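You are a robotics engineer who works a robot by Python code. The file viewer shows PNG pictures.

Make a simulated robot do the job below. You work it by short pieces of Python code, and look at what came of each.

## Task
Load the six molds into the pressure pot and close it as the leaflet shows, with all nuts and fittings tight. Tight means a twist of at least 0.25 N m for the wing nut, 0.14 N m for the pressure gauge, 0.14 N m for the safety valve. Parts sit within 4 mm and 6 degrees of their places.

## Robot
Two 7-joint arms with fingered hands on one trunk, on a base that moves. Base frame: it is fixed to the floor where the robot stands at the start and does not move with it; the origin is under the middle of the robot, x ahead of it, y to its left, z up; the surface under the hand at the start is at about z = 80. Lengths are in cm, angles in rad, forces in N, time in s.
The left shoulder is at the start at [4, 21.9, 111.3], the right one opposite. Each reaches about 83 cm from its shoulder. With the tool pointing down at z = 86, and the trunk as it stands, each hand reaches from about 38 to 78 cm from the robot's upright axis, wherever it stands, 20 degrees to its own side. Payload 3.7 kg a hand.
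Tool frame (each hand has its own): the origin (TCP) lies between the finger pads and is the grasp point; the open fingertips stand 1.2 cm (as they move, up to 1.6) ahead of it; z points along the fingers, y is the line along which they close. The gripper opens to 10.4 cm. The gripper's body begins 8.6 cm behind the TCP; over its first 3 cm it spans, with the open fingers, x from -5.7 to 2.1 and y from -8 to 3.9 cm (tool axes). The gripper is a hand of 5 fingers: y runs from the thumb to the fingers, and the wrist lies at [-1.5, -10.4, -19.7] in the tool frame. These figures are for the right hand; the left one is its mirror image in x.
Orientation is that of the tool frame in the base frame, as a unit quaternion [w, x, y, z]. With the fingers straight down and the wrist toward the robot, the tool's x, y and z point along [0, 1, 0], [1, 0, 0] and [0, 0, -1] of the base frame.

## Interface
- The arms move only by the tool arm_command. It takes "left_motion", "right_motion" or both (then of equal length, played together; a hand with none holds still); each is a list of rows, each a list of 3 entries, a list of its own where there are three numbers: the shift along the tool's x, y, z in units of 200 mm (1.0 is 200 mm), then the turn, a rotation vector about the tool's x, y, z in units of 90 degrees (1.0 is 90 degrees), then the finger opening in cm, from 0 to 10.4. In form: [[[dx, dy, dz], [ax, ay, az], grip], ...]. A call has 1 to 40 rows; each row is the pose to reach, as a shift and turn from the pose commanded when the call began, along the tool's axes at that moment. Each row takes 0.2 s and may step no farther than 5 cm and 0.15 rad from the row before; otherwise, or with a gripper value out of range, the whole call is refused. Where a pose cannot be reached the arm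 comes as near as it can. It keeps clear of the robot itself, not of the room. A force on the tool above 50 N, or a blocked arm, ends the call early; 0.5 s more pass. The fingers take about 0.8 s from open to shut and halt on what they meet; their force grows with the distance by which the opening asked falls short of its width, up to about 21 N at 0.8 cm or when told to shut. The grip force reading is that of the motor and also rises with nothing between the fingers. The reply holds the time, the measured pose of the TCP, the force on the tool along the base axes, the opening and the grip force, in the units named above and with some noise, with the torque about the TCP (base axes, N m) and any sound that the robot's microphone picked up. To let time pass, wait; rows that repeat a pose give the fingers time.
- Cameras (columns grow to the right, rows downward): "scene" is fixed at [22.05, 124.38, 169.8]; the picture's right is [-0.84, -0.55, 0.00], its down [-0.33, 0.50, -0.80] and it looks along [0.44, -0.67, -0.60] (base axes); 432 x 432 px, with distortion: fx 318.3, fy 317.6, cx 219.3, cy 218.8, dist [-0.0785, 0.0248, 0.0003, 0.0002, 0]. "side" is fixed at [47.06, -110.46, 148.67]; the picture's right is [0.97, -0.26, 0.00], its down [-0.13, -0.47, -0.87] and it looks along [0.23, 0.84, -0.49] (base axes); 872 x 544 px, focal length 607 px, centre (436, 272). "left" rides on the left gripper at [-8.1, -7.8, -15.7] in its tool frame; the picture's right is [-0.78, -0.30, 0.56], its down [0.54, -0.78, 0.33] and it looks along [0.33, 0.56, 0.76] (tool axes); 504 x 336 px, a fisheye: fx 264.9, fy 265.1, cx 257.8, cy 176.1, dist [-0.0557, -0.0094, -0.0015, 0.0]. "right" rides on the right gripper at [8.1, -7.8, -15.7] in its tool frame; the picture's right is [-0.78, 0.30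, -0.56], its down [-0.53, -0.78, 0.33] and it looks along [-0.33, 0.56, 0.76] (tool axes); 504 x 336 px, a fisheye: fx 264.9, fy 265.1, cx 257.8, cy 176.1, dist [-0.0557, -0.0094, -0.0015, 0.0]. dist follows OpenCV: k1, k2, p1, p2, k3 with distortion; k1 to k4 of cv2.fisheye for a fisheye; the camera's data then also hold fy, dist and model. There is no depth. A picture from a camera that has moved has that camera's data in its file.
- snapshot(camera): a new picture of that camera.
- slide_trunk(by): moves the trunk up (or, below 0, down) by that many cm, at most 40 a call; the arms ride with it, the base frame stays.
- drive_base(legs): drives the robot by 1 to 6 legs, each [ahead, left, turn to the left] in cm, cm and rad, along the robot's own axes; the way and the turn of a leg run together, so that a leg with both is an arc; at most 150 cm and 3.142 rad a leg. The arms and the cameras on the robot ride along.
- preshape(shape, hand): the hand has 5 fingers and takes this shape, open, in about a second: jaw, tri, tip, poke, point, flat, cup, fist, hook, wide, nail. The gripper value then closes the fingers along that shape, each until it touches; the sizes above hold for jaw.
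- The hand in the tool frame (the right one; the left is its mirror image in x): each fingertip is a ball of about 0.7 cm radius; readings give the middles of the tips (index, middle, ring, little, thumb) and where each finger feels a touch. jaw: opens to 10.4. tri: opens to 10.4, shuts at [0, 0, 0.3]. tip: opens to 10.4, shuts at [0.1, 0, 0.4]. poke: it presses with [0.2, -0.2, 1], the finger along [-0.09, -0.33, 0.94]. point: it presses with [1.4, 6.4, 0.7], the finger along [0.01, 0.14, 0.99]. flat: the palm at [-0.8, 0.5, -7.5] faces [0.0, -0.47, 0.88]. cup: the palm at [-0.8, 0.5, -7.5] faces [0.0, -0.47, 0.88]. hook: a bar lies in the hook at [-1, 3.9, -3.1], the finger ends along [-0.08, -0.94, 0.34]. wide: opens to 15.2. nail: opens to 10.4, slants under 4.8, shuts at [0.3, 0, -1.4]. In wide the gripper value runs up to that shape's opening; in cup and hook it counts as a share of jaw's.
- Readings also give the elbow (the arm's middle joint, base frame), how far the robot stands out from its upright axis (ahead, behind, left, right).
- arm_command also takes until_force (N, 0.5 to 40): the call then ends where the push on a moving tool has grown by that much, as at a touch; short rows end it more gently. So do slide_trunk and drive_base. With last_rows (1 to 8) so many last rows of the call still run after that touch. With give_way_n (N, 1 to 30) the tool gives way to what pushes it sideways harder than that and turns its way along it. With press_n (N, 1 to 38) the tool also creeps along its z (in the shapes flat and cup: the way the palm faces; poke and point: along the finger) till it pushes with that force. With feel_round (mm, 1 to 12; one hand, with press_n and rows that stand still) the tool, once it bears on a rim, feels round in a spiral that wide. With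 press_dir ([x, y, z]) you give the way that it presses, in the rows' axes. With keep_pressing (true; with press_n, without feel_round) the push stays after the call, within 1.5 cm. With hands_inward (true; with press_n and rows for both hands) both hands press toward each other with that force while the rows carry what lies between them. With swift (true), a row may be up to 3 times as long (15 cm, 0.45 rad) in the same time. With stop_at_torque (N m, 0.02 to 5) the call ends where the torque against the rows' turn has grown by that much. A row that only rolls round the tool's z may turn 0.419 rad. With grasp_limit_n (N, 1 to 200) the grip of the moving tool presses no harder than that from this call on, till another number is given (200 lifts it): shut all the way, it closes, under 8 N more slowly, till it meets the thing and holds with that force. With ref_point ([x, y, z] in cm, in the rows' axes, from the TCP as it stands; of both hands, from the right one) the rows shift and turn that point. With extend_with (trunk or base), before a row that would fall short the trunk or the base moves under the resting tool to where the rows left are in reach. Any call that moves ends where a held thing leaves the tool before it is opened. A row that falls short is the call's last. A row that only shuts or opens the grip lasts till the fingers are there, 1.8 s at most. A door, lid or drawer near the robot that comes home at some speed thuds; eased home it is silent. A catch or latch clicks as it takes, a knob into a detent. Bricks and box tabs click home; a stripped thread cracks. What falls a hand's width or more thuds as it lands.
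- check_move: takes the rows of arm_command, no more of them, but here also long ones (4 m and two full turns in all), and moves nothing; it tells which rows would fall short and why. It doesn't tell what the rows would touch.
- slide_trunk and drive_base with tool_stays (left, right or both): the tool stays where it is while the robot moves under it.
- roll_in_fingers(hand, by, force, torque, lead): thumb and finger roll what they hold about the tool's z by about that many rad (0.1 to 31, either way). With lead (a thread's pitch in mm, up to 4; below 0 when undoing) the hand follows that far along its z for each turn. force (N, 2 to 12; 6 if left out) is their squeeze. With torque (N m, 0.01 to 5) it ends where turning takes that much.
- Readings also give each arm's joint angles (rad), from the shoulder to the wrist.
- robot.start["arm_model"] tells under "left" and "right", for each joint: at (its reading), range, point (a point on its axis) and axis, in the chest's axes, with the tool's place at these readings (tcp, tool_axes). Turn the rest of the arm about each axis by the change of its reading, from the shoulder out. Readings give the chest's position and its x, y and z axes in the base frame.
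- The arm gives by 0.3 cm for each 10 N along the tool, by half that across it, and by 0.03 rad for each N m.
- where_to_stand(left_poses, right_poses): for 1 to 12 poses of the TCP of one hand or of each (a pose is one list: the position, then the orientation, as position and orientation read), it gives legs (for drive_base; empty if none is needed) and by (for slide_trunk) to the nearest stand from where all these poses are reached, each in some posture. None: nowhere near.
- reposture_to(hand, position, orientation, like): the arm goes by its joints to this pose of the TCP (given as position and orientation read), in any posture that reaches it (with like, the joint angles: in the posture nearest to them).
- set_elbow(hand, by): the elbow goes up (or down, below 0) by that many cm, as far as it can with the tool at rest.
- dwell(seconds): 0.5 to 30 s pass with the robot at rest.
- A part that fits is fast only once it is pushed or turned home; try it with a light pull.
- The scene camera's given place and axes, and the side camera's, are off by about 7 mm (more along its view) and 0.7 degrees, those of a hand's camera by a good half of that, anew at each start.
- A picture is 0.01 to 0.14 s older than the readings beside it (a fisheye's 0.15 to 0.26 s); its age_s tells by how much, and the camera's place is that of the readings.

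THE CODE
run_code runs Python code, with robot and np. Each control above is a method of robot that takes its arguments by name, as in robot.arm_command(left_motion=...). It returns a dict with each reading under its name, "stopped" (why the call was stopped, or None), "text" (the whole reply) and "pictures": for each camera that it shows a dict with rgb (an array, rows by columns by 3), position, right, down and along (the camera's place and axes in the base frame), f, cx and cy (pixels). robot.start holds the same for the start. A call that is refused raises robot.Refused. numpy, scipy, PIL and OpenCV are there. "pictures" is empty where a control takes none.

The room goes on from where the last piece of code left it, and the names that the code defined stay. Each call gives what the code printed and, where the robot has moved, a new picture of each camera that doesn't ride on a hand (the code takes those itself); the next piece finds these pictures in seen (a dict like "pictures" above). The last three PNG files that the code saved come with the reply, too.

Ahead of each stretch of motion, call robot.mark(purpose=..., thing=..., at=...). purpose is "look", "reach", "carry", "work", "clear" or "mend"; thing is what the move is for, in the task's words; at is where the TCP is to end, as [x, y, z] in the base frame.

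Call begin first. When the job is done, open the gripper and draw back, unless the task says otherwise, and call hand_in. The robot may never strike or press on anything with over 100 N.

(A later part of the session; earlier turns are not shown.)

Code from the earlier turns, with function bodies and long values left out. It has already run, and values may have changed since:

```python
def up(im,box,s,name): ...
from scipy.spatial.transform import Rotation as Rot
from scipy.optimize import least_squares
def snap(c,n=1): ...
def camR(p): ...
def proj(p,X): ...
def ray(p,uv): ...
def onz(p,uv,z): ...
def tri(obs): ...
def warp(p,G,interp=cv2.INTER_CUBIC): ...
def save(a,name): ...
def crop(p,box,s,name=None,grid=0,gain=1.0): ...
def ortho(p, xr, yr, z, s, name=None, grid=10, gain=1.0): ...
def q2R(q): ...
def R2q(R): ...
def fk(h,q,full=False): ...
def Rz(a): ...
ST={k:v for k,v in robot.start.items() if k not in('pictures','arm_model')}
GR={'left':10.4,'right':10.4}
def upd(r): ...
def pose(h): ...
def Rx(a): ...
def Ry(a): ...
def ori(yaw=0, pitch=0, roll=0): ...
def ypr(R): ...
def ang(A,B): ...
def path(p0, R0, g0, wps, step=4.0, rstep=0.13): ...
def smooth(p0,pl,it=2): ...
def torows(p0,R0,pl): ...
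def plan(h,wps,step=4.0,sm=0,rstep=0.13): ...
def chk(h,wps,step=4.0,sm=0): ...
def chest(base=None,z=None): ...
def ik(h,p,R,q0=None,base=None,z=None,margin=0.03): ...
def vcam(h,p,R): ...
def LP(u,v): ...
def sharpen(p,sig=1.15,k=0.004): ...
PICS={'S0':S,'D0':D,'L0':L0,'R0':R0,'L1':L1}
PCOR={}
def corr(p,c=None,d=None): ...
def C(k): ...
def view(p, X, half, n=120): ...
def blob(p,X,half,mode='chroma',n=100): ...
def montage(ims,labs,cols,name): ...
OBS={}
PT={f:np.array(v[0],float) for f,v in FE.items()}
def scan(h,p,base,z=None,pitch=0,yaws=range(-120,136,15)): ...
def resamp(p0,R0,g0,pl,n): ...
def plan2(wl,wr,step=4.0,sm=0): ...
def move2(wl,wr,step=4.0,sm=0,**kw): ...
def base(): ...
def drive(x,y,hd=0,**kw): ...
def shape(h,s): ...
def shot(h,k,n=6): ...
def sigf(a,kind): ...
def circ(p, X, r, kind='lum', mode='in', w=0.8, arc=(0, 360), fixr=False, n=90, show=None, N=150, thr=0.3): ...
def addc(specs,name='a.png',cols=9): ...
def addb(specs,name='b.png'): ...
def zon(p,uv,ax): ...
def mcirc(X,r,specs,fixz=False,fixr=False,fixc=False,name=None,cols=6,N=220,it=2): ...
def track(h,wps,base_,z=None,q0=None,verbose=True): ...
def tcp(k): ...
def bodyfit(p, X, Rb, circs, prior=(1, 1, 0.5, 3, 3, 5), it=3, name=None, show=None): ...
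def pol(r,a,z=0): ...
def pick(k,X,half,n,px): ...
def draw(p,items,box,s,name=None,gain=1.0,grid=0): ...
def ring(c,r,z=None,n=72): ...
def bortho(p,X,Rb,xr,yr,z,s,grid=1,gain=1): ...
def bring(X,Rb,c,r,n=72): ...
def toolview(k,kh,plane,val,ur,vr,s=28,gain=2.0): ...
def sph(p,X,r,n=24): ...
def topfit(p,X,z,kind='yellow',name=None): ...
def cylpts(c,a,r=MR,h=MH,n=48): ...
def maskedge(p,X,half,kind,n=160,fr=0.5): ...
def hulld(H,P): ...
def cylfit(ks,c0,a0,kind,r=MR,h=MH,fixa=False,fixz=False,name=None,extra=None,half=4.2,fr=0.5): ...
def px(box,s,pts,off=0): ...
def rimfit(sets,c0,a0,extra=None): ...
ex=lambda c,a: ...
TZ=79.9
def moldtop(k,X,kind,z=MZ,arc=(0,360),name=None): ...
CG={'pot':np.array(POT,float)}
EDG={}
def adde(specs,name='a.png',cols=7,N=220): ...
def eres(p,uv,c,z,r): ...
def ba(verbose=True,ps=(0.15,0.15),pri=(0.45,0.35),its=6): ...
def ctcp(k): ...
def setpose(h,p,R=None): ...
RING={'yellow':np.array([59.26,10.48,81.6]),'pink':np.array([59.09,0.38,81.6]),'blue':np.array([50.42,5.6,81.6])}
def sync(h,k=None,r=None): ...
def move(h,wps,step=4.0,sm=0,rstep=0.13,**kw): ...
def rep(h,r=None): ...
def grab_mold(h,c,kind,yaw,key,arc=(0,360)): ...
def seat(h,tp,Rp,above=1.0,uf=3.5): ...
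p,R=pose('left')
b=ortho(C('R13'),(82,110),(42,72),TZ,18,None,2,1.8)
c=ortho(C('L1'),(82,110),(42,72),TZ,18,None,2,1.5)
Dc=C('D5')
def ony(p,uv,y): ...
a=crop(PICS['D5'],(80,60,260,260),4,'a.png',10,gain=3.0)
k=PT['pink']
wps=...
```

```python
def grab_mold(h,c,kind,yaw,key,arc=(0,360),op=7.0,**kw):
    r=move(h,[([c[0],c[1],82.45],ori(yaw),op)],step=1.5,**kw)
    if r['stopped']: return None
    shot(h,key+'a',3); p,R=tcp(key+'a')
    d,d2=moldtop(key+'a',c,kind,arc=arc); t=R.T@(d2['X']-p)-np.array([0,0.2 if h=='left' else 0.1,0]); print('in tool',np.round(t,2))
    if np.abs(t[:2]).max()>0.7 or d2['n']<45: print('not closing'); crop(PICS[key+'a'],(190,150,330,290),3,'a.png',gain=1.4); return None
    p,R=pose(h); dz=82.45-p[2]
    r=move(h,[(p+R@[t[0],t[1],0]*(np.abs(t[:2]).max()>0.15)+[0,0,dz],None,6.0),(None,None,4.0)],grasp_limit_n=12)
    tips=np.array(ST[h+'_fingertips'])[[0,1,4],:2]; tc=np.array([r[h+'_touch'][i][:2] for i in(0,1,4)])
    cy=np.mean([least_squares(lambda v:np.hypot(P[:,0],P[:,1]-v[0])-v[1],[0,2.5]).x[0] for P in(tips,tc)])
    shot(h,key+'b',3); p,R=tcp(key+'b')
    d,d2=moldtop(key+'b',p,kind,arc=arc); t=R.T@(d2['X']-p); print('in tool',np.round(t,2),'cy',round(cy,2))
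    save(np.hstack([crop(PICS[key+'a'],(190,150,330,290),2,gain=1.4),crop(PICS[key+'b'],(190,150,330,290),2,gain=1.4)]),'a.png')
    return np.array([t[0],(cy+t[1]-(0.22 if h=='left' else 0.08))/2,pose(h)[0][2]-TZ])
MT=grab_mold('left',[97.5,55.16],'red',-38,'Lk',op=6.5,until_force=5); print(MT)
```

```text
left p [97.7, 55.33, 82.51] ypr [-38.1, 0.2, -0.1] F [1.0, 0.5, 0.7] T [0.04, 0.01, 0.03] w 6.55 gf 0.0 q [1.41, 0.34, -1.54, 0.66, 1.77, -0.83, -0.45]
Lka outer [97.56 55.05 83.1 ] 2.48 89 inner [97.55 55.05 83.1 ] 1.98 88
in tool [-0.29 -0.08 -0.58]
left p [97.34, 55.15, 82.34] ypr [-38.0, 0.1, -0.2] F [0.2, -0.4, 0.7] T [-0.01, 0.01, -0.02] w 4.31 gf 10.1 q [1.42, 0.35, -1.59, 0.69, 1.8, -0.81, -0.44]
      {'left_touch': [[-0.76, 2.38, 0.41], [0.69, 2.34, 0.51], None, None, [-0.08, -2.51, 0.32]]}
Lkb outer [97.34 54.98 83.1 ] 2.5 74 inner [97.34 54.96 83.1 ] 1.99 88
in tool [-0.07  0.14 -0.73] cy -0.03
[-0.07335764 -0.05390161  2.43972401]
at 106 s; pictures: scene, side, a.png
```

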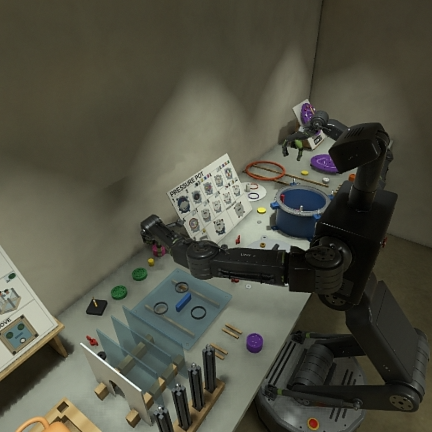

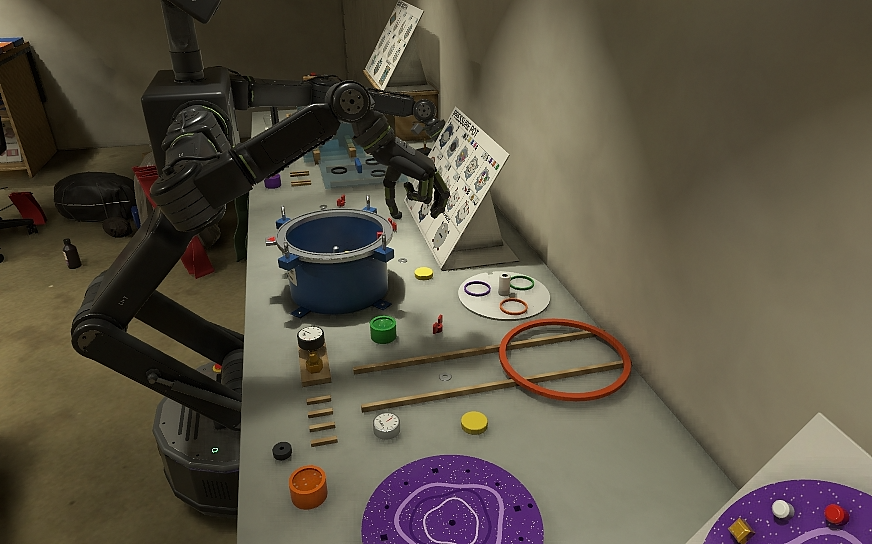

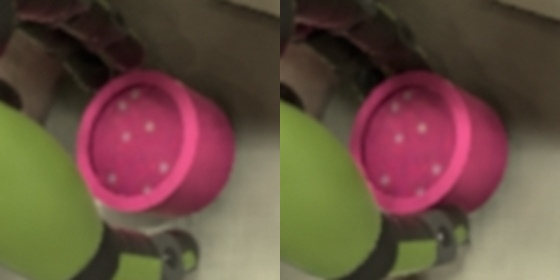

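```python
Rp=ori(29); tp=RING['pink']-Rp@MT; print(tp)
robot.mark(purpose='carry',thing='pink mold',at=[float(v) for v in tp])
p,R=pose('left')
wps=[(p+[-0.5,0.3,4.5],None,None,2),([93,58,93],None,None),([80,56,100],ori(-30),None),([65.1,31.5,101.5],ori(29),None)]
chk('left',wps,sm=2)
move('left',wps,step=4,sm=2)
ch=ST['chest position']; b=base()
drive(b[0]-6,b[1]-31,0); sync('left'); sync('right')
wps=[([tp[0],tp[1],99],Rp,None),([tp[0],tp[1],94],Rp,None,2)]
chk('left',wps+[(tp,None,None)])
move('left',wps,step=2.5)
shot('left','L10',4)
draw(C('L10'),[(ring(RING[n],2.7,81.95,30),(0,255,255)) for n in RING]+[(ring(CG['pot'],10.3,93.45),(0,255,0)),(ring(CG['pot'],11.62,93.5),(0,255,0))]+[(PT[f],(255,0,255)) for f in('sBL','sBR','sFL','sFR','pin','rib')],(0,0,504,336),2,'a.png',1.2)
```

```text
[59.14157892  0.52029206 84.03972401]
17 rows: every row is in reach
left fingertips at the last pose, as now bent (base frame): [[68.1, 31.9, 100.9], [67.2, 33.4, 100.9], [63.3, 33.1, 107.3], [62.7, 34.0, 107.9], [62.6, 29.8, 101.0]]
left p [65.32, 31.5, 101.25] ypr [28.8, 0.5, 0.1] F [0.5, -0.4, 0.2] T [-0.01, 0.03, -0.03] w 4.18 gf 4.8 q [2.05, -0.11, -1.64, 1.73, 1.54, -1.82, 2.28]
      {'left_touch': [[-0.78, 2.29, 0.37], [0.56, 2.24, 0.37], None, None, [0.02, -2.51, 0.29]]}
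base [21.54, 9.39, -0.01] chest [21.73, 8.92, 111.18]
left p [59.06, 0.05, 101.16] ypr [29.2, 0.4, 0.2] F [-0.1, -0.1, -0.6] T [0.0, 0.01, 0.0] w 4.18 gf 5.5 q [2.05, -0.12, -1.64, 1.73, 1.54, -1.82, 2.28]
right p [63.07, -42.72, 104.01] ypr [-15.6, -0.0, 0.0] F [-0.2, -0.2, 0.7] T [-0.01, -0.02, 0.01] w 5.66 gf 0.0 q [1.91, 1.61, -1.48, 1.8, -1.77, 1.41, -2.7]
      {'left_touch': [[-0.82, 2.36, 0.39], [0.61, 2.37, 0.45], None, None, [-0.02, -2.49, 0.24]]}
7 rows: every row is in reach
left fingertips at the last pose, as now bent (base frame): [[62.1, 1.2, 83.6], [61.1, 2.7, 83.6], [57.6, 2.6, 90.5], [56.9, 3.6, 91.0], [56.5, -0.9, 83.7]]
left p [59.11, 0.68, 94.22] ypr [29.1, -0.1, 0.1] F [-0.3, 0.2, -1.7] T [-0.02, 0.0, -0.01] w 4.18 gf 4.9 q [1.86, -0.12, -1.7, 1.79, 1.38, -1.82, 2.37]
      {'left_touch': [[-0.82, 2.24, 0.43], [0.62, 2.29, 0.41], None, None, [-0.08, -2.5, 0.33]]}
at 115 s; pictures: scene, side, a.png
```

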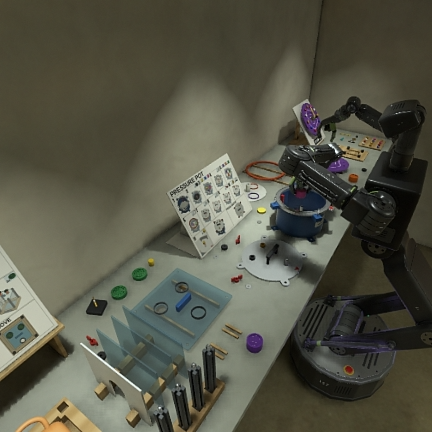

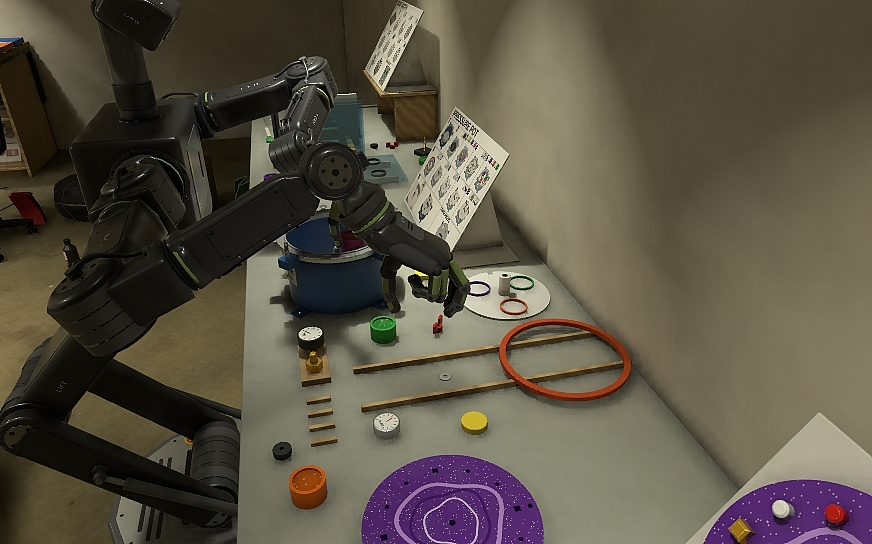

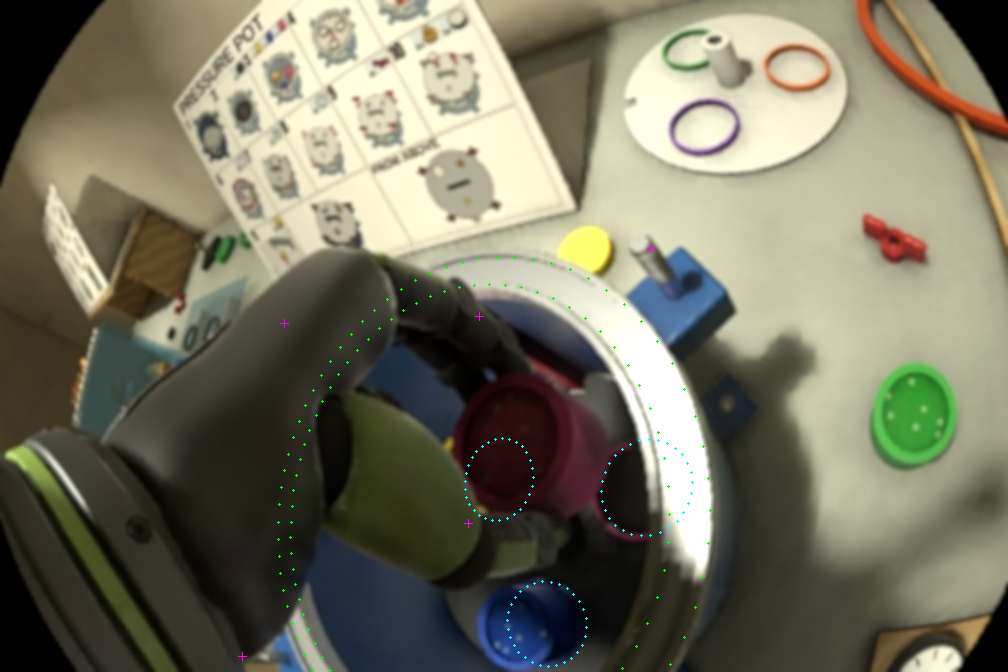

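```python
addc([('rP',None,2.66,'purple','ridge','L10'),('rO',None,2.66,'red','ridge','L10'),('wt',None,9.75,'lum','in','L10'),('tK',None,2.68,'red','ridge','L8'),('tK',None,2.68,'red','ridge','L10',dict(arc=(20,190),fixr=True))],'b.png')
addb([('green',None,4.2,'chroma','L10'),('yd2',None,3.4,'chroma','L7'),('orange',None,4.4,'chroma','L7'),('blue',None,4.2,'chroma','L6'),('pink',None,4.2,'chroma','L9'),('cap',None,2.0,'chroma','L9'),('pB',None,2.2,'dark','L6'),('h3',[46.7,43.2,80.7],1.0,'dark','L6 L2')],None)
adde([('lip','L10','dark','ridge',dict(arc=(-100,20),w=.35)),('gro','L10','dark','ridge',dict(arc=(-20,30),w=.4)),('lip','L7','dark','ridge',dict(arc=(130,250),w=.35)),('gro','L7','dark','ridge',dict(arc=(230,280),w=.4)),('lip','L8','dark','ridge',dict(arc=(200,320),w=.35)),('gro','L8','dark','ridge',dict(arc=(230,330),w=.4))])
OBS['sBR','L10']=np.array([322.3,121.8]); OBS['sFL','L8']=px((180,100),3,[(644,510)])[0]; OBS['rib','L8']=px((180,100),3,[(153,357)])[0]; OBS['pin','L8']=px((180,100),3,[(384,332)])[0]
ba()
print({f:np.round(PT[f],2).tolist() for f in('tK','tB','pin','sFL','sBR','cap','wt','purple','green','orange')})
print(np.round(PCOR['L10'],2),np.round(ctcp('L10')[0],2),pose('left')[0])
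```

```text
rP z80.68 L10:85.07,-3.47 r2.69 n90
rO z80.70 L10:90.01,-12.32 r2.68 n90
wt z80.27 L10:90.11,-6.48 r9.88 n66
tK z81.91 L8:59.13,0.39 r2.68 n74
tK z81.91 L10:59.02,0.89 r2.68 n27
lip L8 none
rms 0.282 big [(('sBL', 'R12'), [-0.3, -2.0]), (('sBL', 'R25'), [-0.2, 1.5]), (('pin', 'L8'), [-1.2, -1.5])] []
{'scene': [0.08, -0.11, 1.77, -0.45, 0.19, -0.69], 'side': [-0.25, 0.23, 0.59, 0.03, -0.0, -0.09], 'left': [0.15, 0.09, 0.78, 0.14, -0.2, 0.04], 'right': [-0.21, 0.25, 0.15, 0.2, -0.12, -0.21]}
{'pot': [56.27, 5.51]} {'lip': [93.48, 10.32], 'gro': [93.44, 11.62], 'flo': [81.2, 9.94]}
{'tK': [59.05, 0.52, 82.01], 'tB': [50.49, 5.73, 81.96], 'pin': [56.19, 5.58, 89.61], 'sFL': [46.5, 14.61, 96.46], 'sBR': [64.84, -4.88, 96.26], 'cap': [95.63, 61.86, 81.26], 'wt': [89.83, -6.78, 80.26], 'purple': [44.41, 71.77, 81.54], 'green': [62.16, -15.02, 81.74], 'orange': [45.12, -49.3, 81.53]}
[ 0.24  0.04  0.06 -0.05 -0.08 -0.07] [59.15  0.53 94.04] [59.11480358  0.68490968 94.22463606]
at 115 s; pictures: b.png, a.png
```

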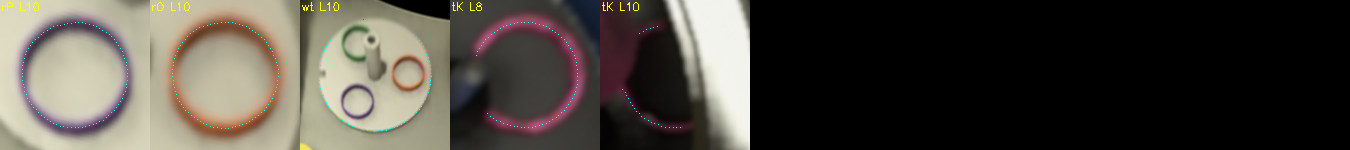

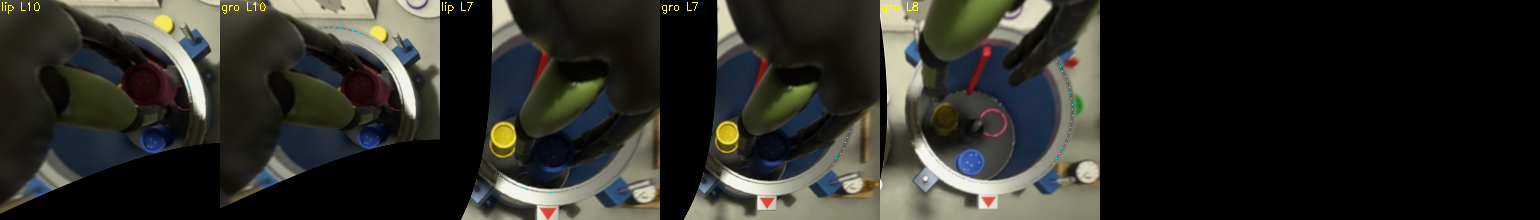

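```python
OBS.pop(('tK','L10')); EDG.pop(('lip','L10'),None)
tp=np.array([59.13,0.59,84.04])
r=seat('left',tp,Rp)
```

```text
left p [59.11, 0.44, 85.52] ypr [29.1, -0.1, 0.1] F [-0.2, 0.1, -0.6] T [0.02, 0.02, -0.01] w 4.18 gf 4.7 q [1.57, -0.13, -1.76, 1.76, 1.11, -1.87, 2.39]
      {'left_touch': [[-0.85, 2.35, 0.36], [0.6, 2.23, 0.48], None, None, [-0.06, -2.44, 0.32]]}
left p [59.22, 0.72, 85.02] ypr [29.1, 0.4, -0.1] F [0.0, -0.2, -0.6] T [-0.03, 0.02, 0.05] w 4.18 gf 5.4 q [1.5, -0.12, -1.73, 1.77, 1.03, -1.92, 2.37]
      {'left_touch': [[-0.78, 2.32, 0.4], [0.57, 2.3, 0.37], None, None, [-0.05, -2.51, 0.23]]}
left p [59.13, 0.48, 84.54] ypr [29.1, 0.4, -0.2] F [-0.2, -0.1, -0.6] T [-0.01, -0.04, 0.03] w 4.25 gf 5.1 q [1.49, -0.13, -1.73, 1.76, 1.02, -1.92, 2.37]
     stopped in row 5 (left hand): the force on the tool changed by as much as was asked; the commanded pose now lies on the row's line, as far along as the tool got {'left_touch': [[-0.75, 2.3, 0.39], [0.56, 2.36, 0.37], None, None, [-0.09, -2.52, 0.32]]}
height over seat 0.5 off [-0.   -0.11]
at 121 s; pictures: scene, side
```

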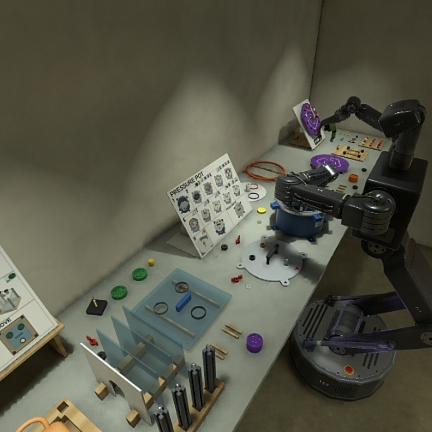

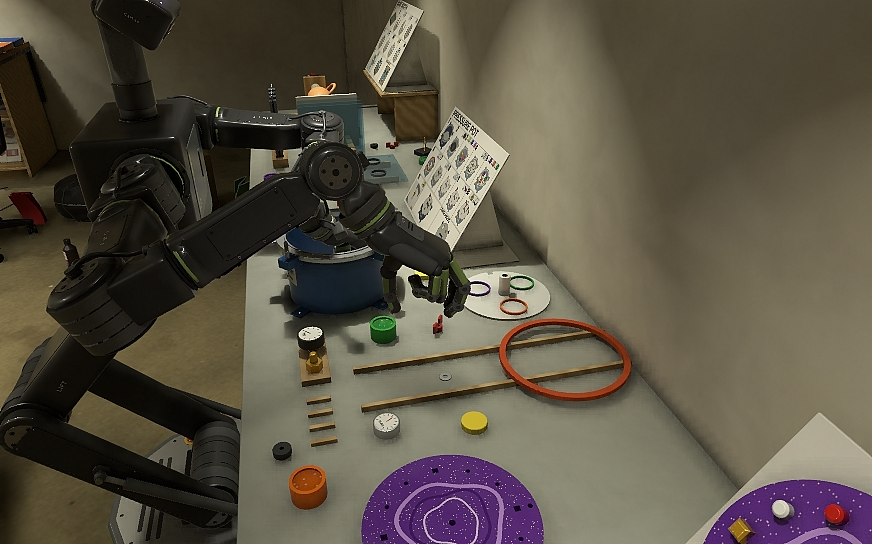

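```python
p,R=pose('left')
r=move('left',[(p+[0.02,0.14,0.12],None,None),(p+[0.02,0.14,-1.0],None,None)],step=0.2,until_force=5)
print(pose('left')[0]-tp)
```

```text
left p [59.19, 0.55, 84.48] ypr [29.1, 0.4, -0.2] F [-0.6, 0.2, 1.0] T [0.02, -0.05, 0.0] w 4.31 gf 7.8 q [1.49, -0.12, -1.74, 1.77, 1.01, -1.92, 2.37]
     stopped in row 5 (left hand): the force on the tool changed by as much as was asked; the commanded pose now lies on the row's line, as far along as the tool got {'left_touch': [[-0.77, 2.26, 0.43], [0.61, 2.2, 0.37], None, None, [-0.09, -2.6, 0.32]]}
[ 0.06453913 -0.04296845  0.44257562]
at 123 s; pictures: scene, side
```

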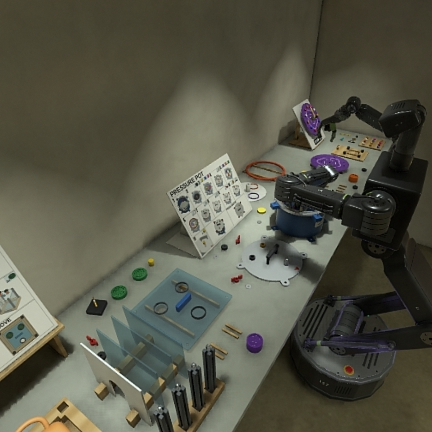

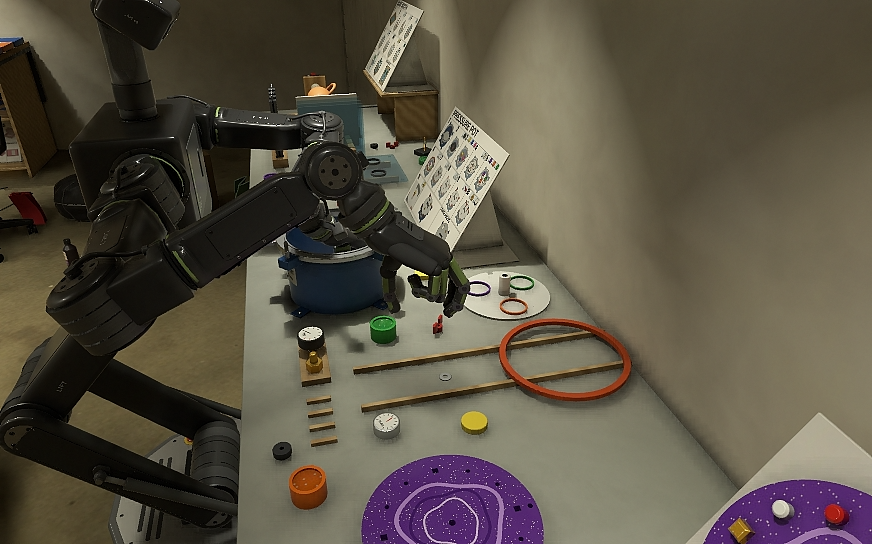

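```python
p,R=pose('left')
r=move('left',[(p+[-0.12,-0.02,0.25],None,None),(p+[-0.25,-0.04,0.15],None,None),(p+[-0.25,-0.04,-0.9],None,None)],step=0.2,until_force=4)
print(pose('left')[0]-tp)
```

```text
left p [58.82, 0.66, 84.25] ypr [29.0, 0.2, -0.1] F [-0.5, 1.3, 1.6] T [-0.04, 0.04, 0.01] w 4.2 gf 7.6 q [1.48, -0.12, -1.74, 1.78, 1.01, -1.92, 2.38]
     stopped in row 8 (left hand): the force on the tool changed by as much as was asked; the commanded pose now lies on the row's line, as far along as the tool got {'left_touch': [[-0.86, 2.2, 0.39], [0.53, 2.32, 0.37], None, None, [-0.05, -2.49, 0.34]]}
[-0.30957518  0.07367733  0.2069886 ]
at 125 s; pictures: scene, side
```

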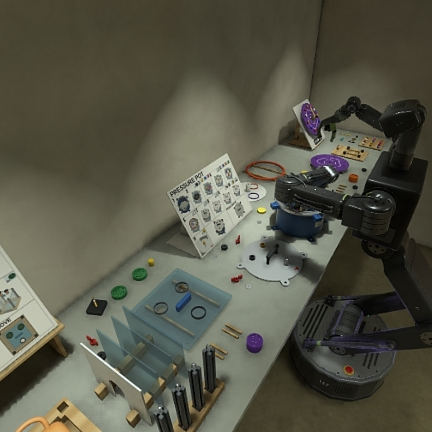

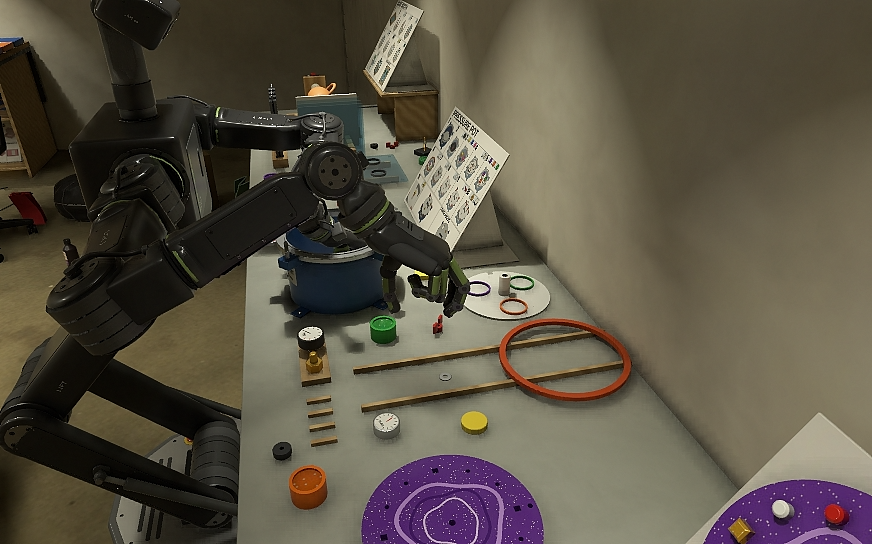

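```python
robot.mark(purpose='clear',thing='pink mold',at=[57,10,103])
p,R=pose('left')
r=move('left',[(p+[0.08,0,0],None,5.7),(None,None,5.7),(p+[0.08,0.1,3],None,5.7,1.5),(p+[-0.5,1.2,12],None,5.7),([58,11,103],ori(15),5.7)],step=3)
shot('left','L11',6)
crop(PICS['L11'],(180,100,440,336),4,'a.png',gain=1.5)
for nm,kind in(('pink','red'),('blue','blue'),('yellow','yellow')):
    d=circ(C('L11'),[*RING[nm][:2],84.8],2.0,'lum','out',w=0.35); print(nm,np.round(d['X'],2),round(d['r'],2),d['n'])
```

```text
left p [58.06, 11.19, 102.99] ypr [14.9, -0.1, -0.1] F [-0.3, -0.3, 0.4] T [0.01, 0.01, 0.01] w 5.69 gf 0.0 q [2.09, 0.31, -1.61, 2.16, 1.49, -1.72, 2.08]
pink [58.71  1.03 84.8 ] 2.45 41
blue [50.46  6.27 84.8 ] 2.02 31
yellow [59.45 11.16 84.8 ] 2.52 49
at 128 s; pictures: scene, side, a.png
```

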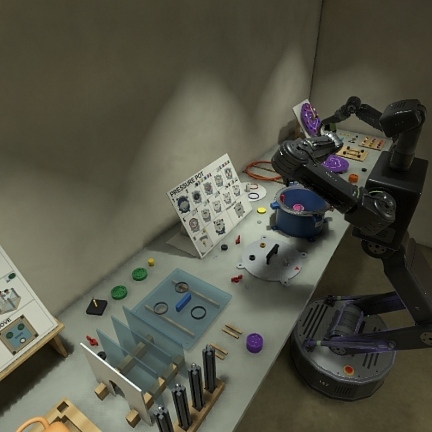

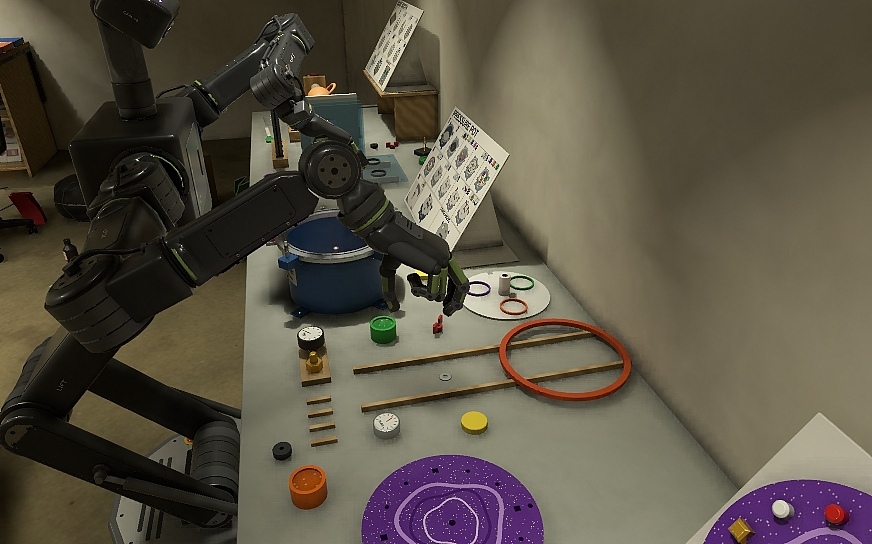

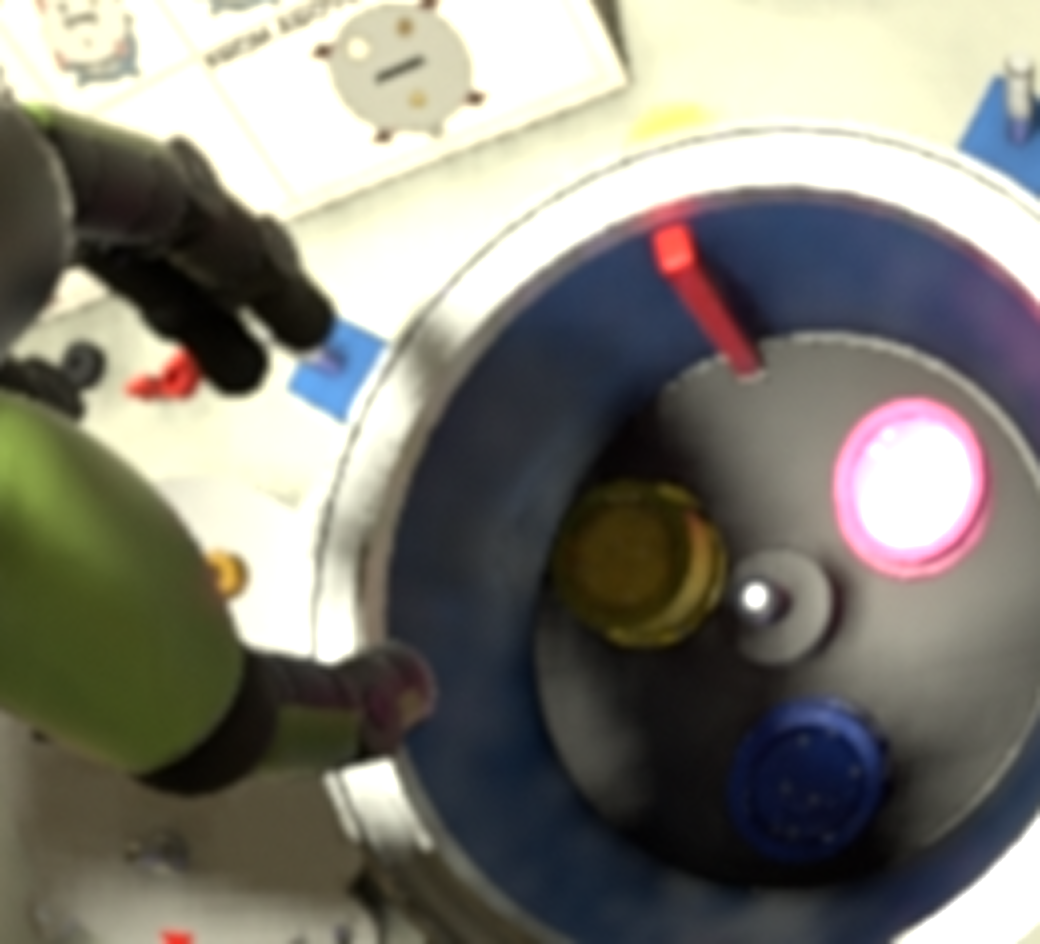

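```python
r=upd(robot.dwell(seconds=0.5))
shot('left','L12',8); sync('left','L12',r)
print(np.abs(PICS['L12']['f32']-PICS['L11']['f32']).mean(), tcp('L11')[0],tcp('L12')[0])
adde([('gro','L12','dark','ridge',dict(arc=(-20,80),w=.8)),('flo','L12','lum','in',dict(arc=(-70,-10),w=.3))],None); EDG.pop(('flo','L12'),None)
c=C('L12')
ims=[draw(c,[(ring(RING['pink'],2.5,84.8,36),(0,255,255)),(ring(RING['pink'],2.7,82.2,36),(0,255,0))],(375,188,439,252),9),
draw(c,[(ring(RING['yellow']+[.1,.05,0],2.5,84.8,36),(0,255,255)),(ring(RING['yellow']+[.1,.05,0],2.7,82.2,36),(0,255,0)),([56.25,5.58,89.6],(255,0,255))],(310,208,374,272),9,gain=2.5),
draw(c,[(ring(RING['blue'],2.5,84.8,36),(0,255,255)),(ring(RING['blue'],2.7,82.2,36),(0,255,0))],(350,262,414,326),9,gain=3)]
save(np.hstack(ims),'a.png')
shot('scene','S4',8); crop(PICS['S4'],(275,175,335,225),12,'b.png',gain=1.6)
```

```text
3.736306 [ 58.09024489  11.27244866 103.02329343] [ 57.99152381  11.1555036  103.02981386]
at 129 s; pictures: scene, side, a.png, b.png
```

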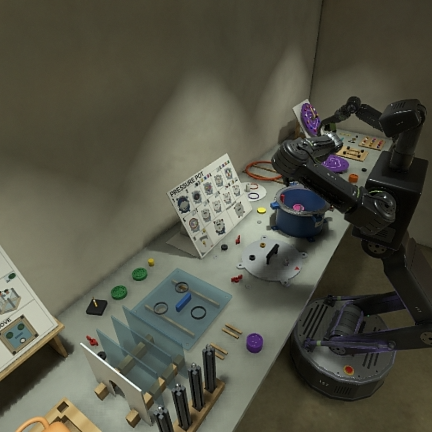

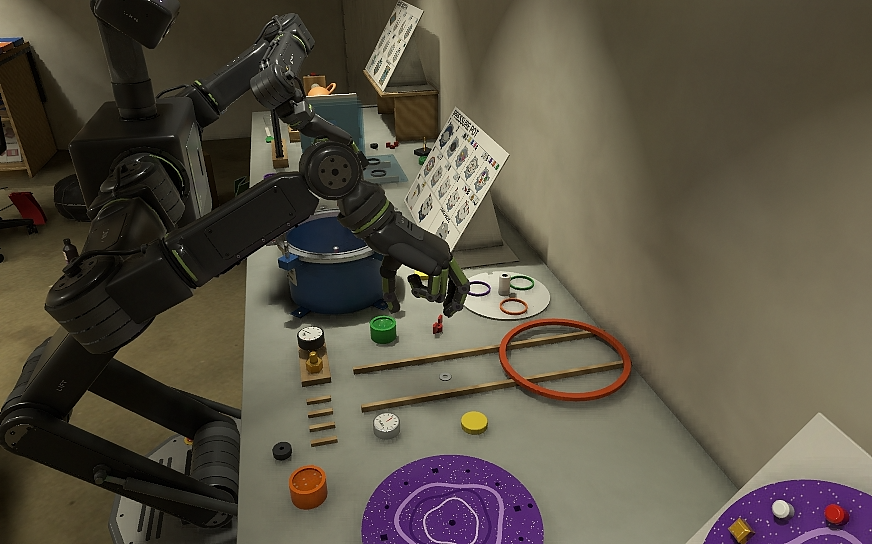

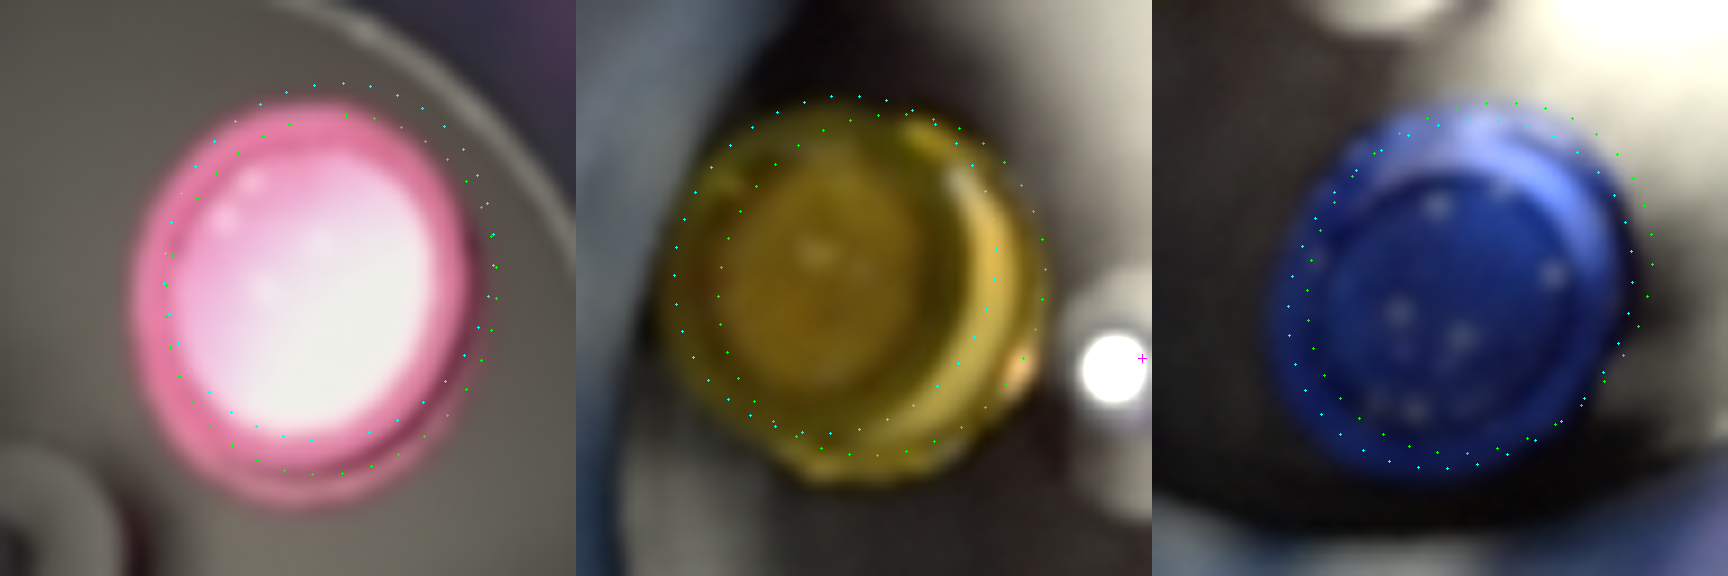

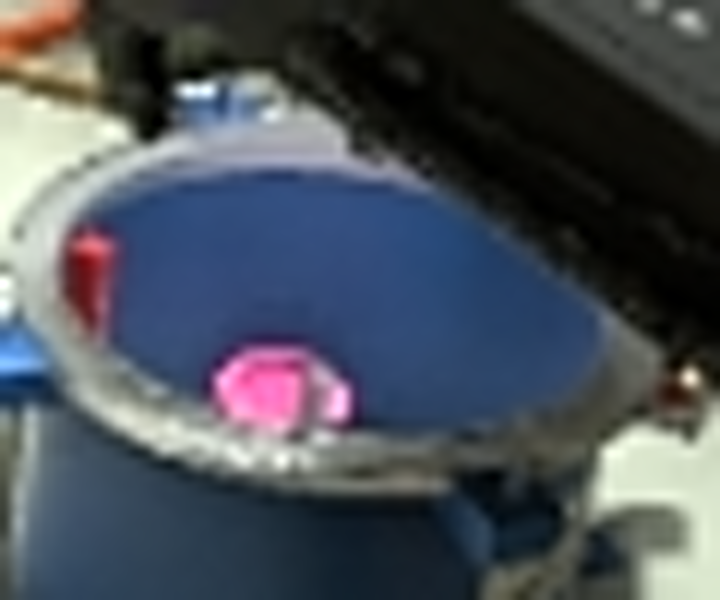

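```python
crop(PICS['L12'],(180,60,504,336),3,'b.png',10)
adde([('gro','L12','dark','ridge',dict(arc=(-40,100),w=.8))],None)
addc([('rP',None,2.66,'purple','ridge','L12'),('rO',None,2.66,'red','ridge','L12')],None)
addb([('knob',None,2.4,'dark','L12'),('green',None,4.2,'chroma','')],None)
OBS.pop(('knob','L12'))
c=C('L12'); uv,im=blob(c,PT['rib'],1.2,'bright'); 
ba(False); c=C('L12'); print(np.round(PCOR['L12'],2))
res={}
for nm,kind,arc in(('pink','red',(0,360)),('blue','blue',(100,260)),('yellow','yellow',(0,140))):
    d=circ(c,[*RING[nm][:2],84.8],2.5,kind if nm!='pink' else 'lum','in',w=0.5,arc=arc,fixr=nm!='pink'); print(nm,'top',np.round(d['X'],2),round(d['r'],2),d['n']); res[nm]=d['X']
d=circ(c,[58.9,0.6,82.2],2.7,'red','ridge',w=0.22,arc=(150,250),fixr=True); print('pink ring',d and np.round(d['X'],2))
uv,im=blob(c,[56.1,5.75,89.6],1.0,'bright'); print('pin',onz(c,uv,89.6))
d=circ(c,[56.1,5.7,81.6],9.7,'lum','out',w=0.4,arc=(-120,20),fixr=True); print('tray',d and np.round(d['X'],2))
s=C('S4'); k=res['pink']
tl=Rot.from_rotvec(np.radians(7)*np.array([-0.8,-0.6,0])).as_matrix()
a=draw(s,[(ring(k,2.5,84.8,24),(0,255,255)),(ring(CG['pot'],10.0,93.45),(0,255,0)),(PT['rib'],(255,255,0))],(286,196,312,218),24,gain=1.2)
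b=draw(s,[((ring([0,0,0],2.5,0,24)@tl.T)+k+[0,0,.3],(0,255,255))],(286,196,312,218),24,gain=1.2)
save(np.hstack([a,b]),'a.png')
```

```text
rP z80.67 L12:84.76,-3.50 r2.65 n90
rO z80.69 L12:89.64,-12.28 r2.65 n90
rms 0.271 big [(('sBL', 'R12'), [-0.3, -1.8]), (('sBL', 'R25'), [-0.3, 1.6]), (('pin', 'L8'), [-1.2, -1.5])] []
[ 0.16 -0.05 -0.04 -0.04 -0.07  0.07]
pink top [58.98  0.69 84.8 ] 2.51 80
blue top [50.39  5.7  84.8 ] 2.5 31
yellow top [59.3  10.56 84.8 ] 2.5 35
pink ring None
pin [56.23364313  5.68788949 89.6       ]
tray [56.16  5.63 81.6 ]
at 129 s; pictures: b.png, a.png
```

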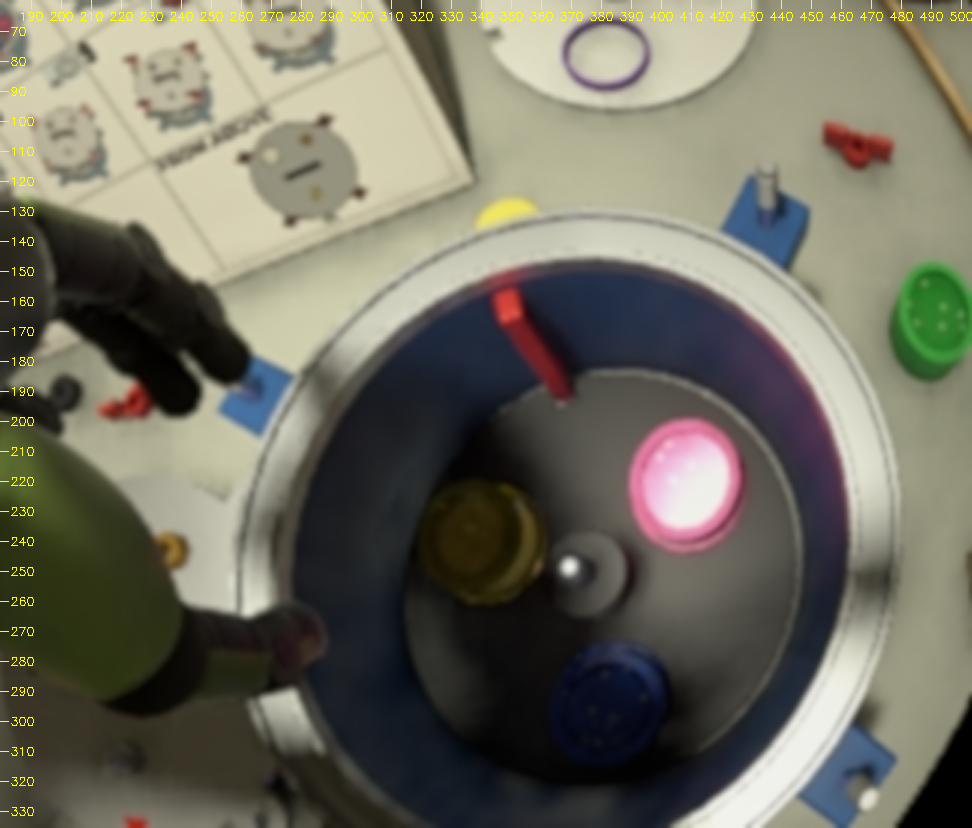

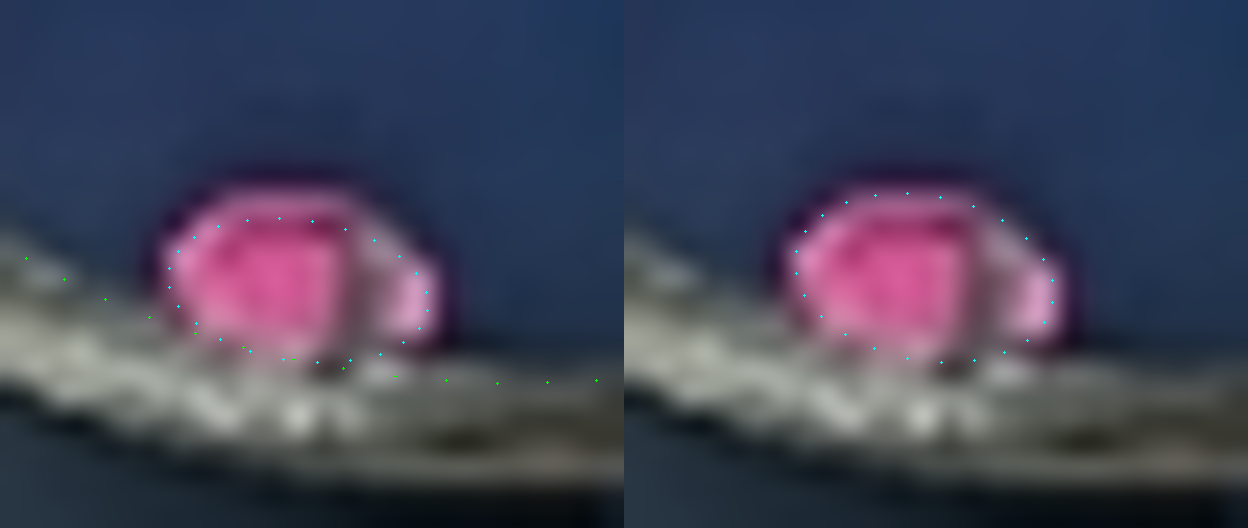

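```python
def ease(p0,R0,g0,pl):
    a=pl[-2] if len(pl)>1 else (p0,R0,g0); b=pl[-1]; out=list(pl[:-1]); rv=Rot.from_matrix(a[1].T@b[1]).as_rotvec()
    for t in(0.65,0.93,1.0,1.0): out.append((a[0]+(b[0]-a[0])*t,a[1]@Rot.from_rotvec(rv*t).as_matrix(),a[2]+(b[2]-a[2])*t))
    return out
def plan(h,wps,step=4.0,sm=0,rstep=0.13,ez=False):
    p0,R0=pose(h); pl=path(p0,R0,GR[h],wps,step,rstep)
    if sm: pl=smooth(p0,pl,sm)
    if ez: pl=ease(p0,R0,GR[h],pl)
    return torows(p0,R0,pl)
def move(h,wps,step=4.0,sm=0,rstep=0.13,ez=False,**kw):
    rows=plan(h,wps,step,sm,rstep,ez)
    r=upd(robot.arm_command(**{h+'_motion':rows},**kw)); GR[h]=rows[-1][2]
    sync(h,r=r); rep(h,r); return r
def plan2(wl,wr,step=4.0,sm=0,ez=True):
    pls={}
    for h,w in(('left',wl),('right',wr)):
        p0,R0=pose(h); pl=path(p0,R0,GR[h],w,step); pls[h]=smooth(p0,pl,sm) if sm else pl
    n=max(len(v) for v in pls.values()); out={}
    for h in pls:
        pl=resamp(*pose(h),GR[h],pls[h],n)
        out[h+'_motion']=torows(*pose(h),ease(*pose(h),GR[h],pl) if ez else pl)
    return out
def move2(wl,wr,step=4.0,sm=0,**kw):
    m=plan2(wl,wr,step,sm); r=upd(robot.arm_command(**m,**kw))
    for h in('left','right'): GR[h]=m[h+'_motion'][-1][2]; sync(h,r=r)
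    rep('left'); rep('right',r); return r
c=vcam('left',[55,33,103],ori(-40)); print(c['position'],proj(c,[59,0.7,84.8]))
w=PT['wt']; sync('right')
wl=[([55,33,103],ori(-40),7.0)]; wr=[([78,-20,101],ori(0),5),([w[0]-1,w[1],93],ori(10),5)]
print(robot.check_move(**plan2(wl,wr,sm=2))['text'])
robot.mark(purpose='reach',thing='upper (white) tray',at=[w[0],w[1],83.5])
move2(wl,wr,sm=2)
shot('left','L13',10); shot('right','R26',6); shot('scene','S5',12)
uv=proj(C('L13'),[57,3,86]).astype(int)
crop(PICS['L13'],(uv[0]-60,max(uv[1]-50,0),uv[0]+60,max(uv[1]-50,0)+110),7,'a.png',10,gain=1.5)
crop(PICS['R26'],(0,60,400,336),2,'b.png',20)
```

```text
[ 43.81827371  31.80878337 118.7       ] [374.65971715  56.29240471]
every row is in reach
left fingertips at the last pose, as now bent (base frame): [[57.3, 29.9, 102.6], [58.4, 31.2, 102.6], [56.3, 35.3, 108.6], [56.9, 36.2, 109.2], [52.4, 35.3, 102.7]]
right fingertips at the last pose, as now bent (base frame): [[92.0, -5.2, 92.7], [92.4, -7.0, 92.7], [88.4, -9.3, 98.6], [88.4, -10.4, 99.3], [85.0, -7.4, 92.8]]
left p [55.11, 33.14, 102.84] ypr [-40.1, 0.3, -0.0] F [0.2, 0.4, 1.0] T [0.01, 0.02, 0.01] w 6.84 gf 0.0 q [1.95, 1.48, -1.47, 2.38, 1.78, -1.24, 0.26]
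right p [88.7, -6.66, 93.01] ypr [10.0, 0.0, 0.0] F [-0.8, -0.8, 0.1] T [0.02, 0.02, -0.01] w 5.0 gf 0.0 q [1.59, 0.5, -1.55, 1.17, -1.9, 1.04, -2.57]
at 133 s; pictures: scene, side, a.png, b.png
```

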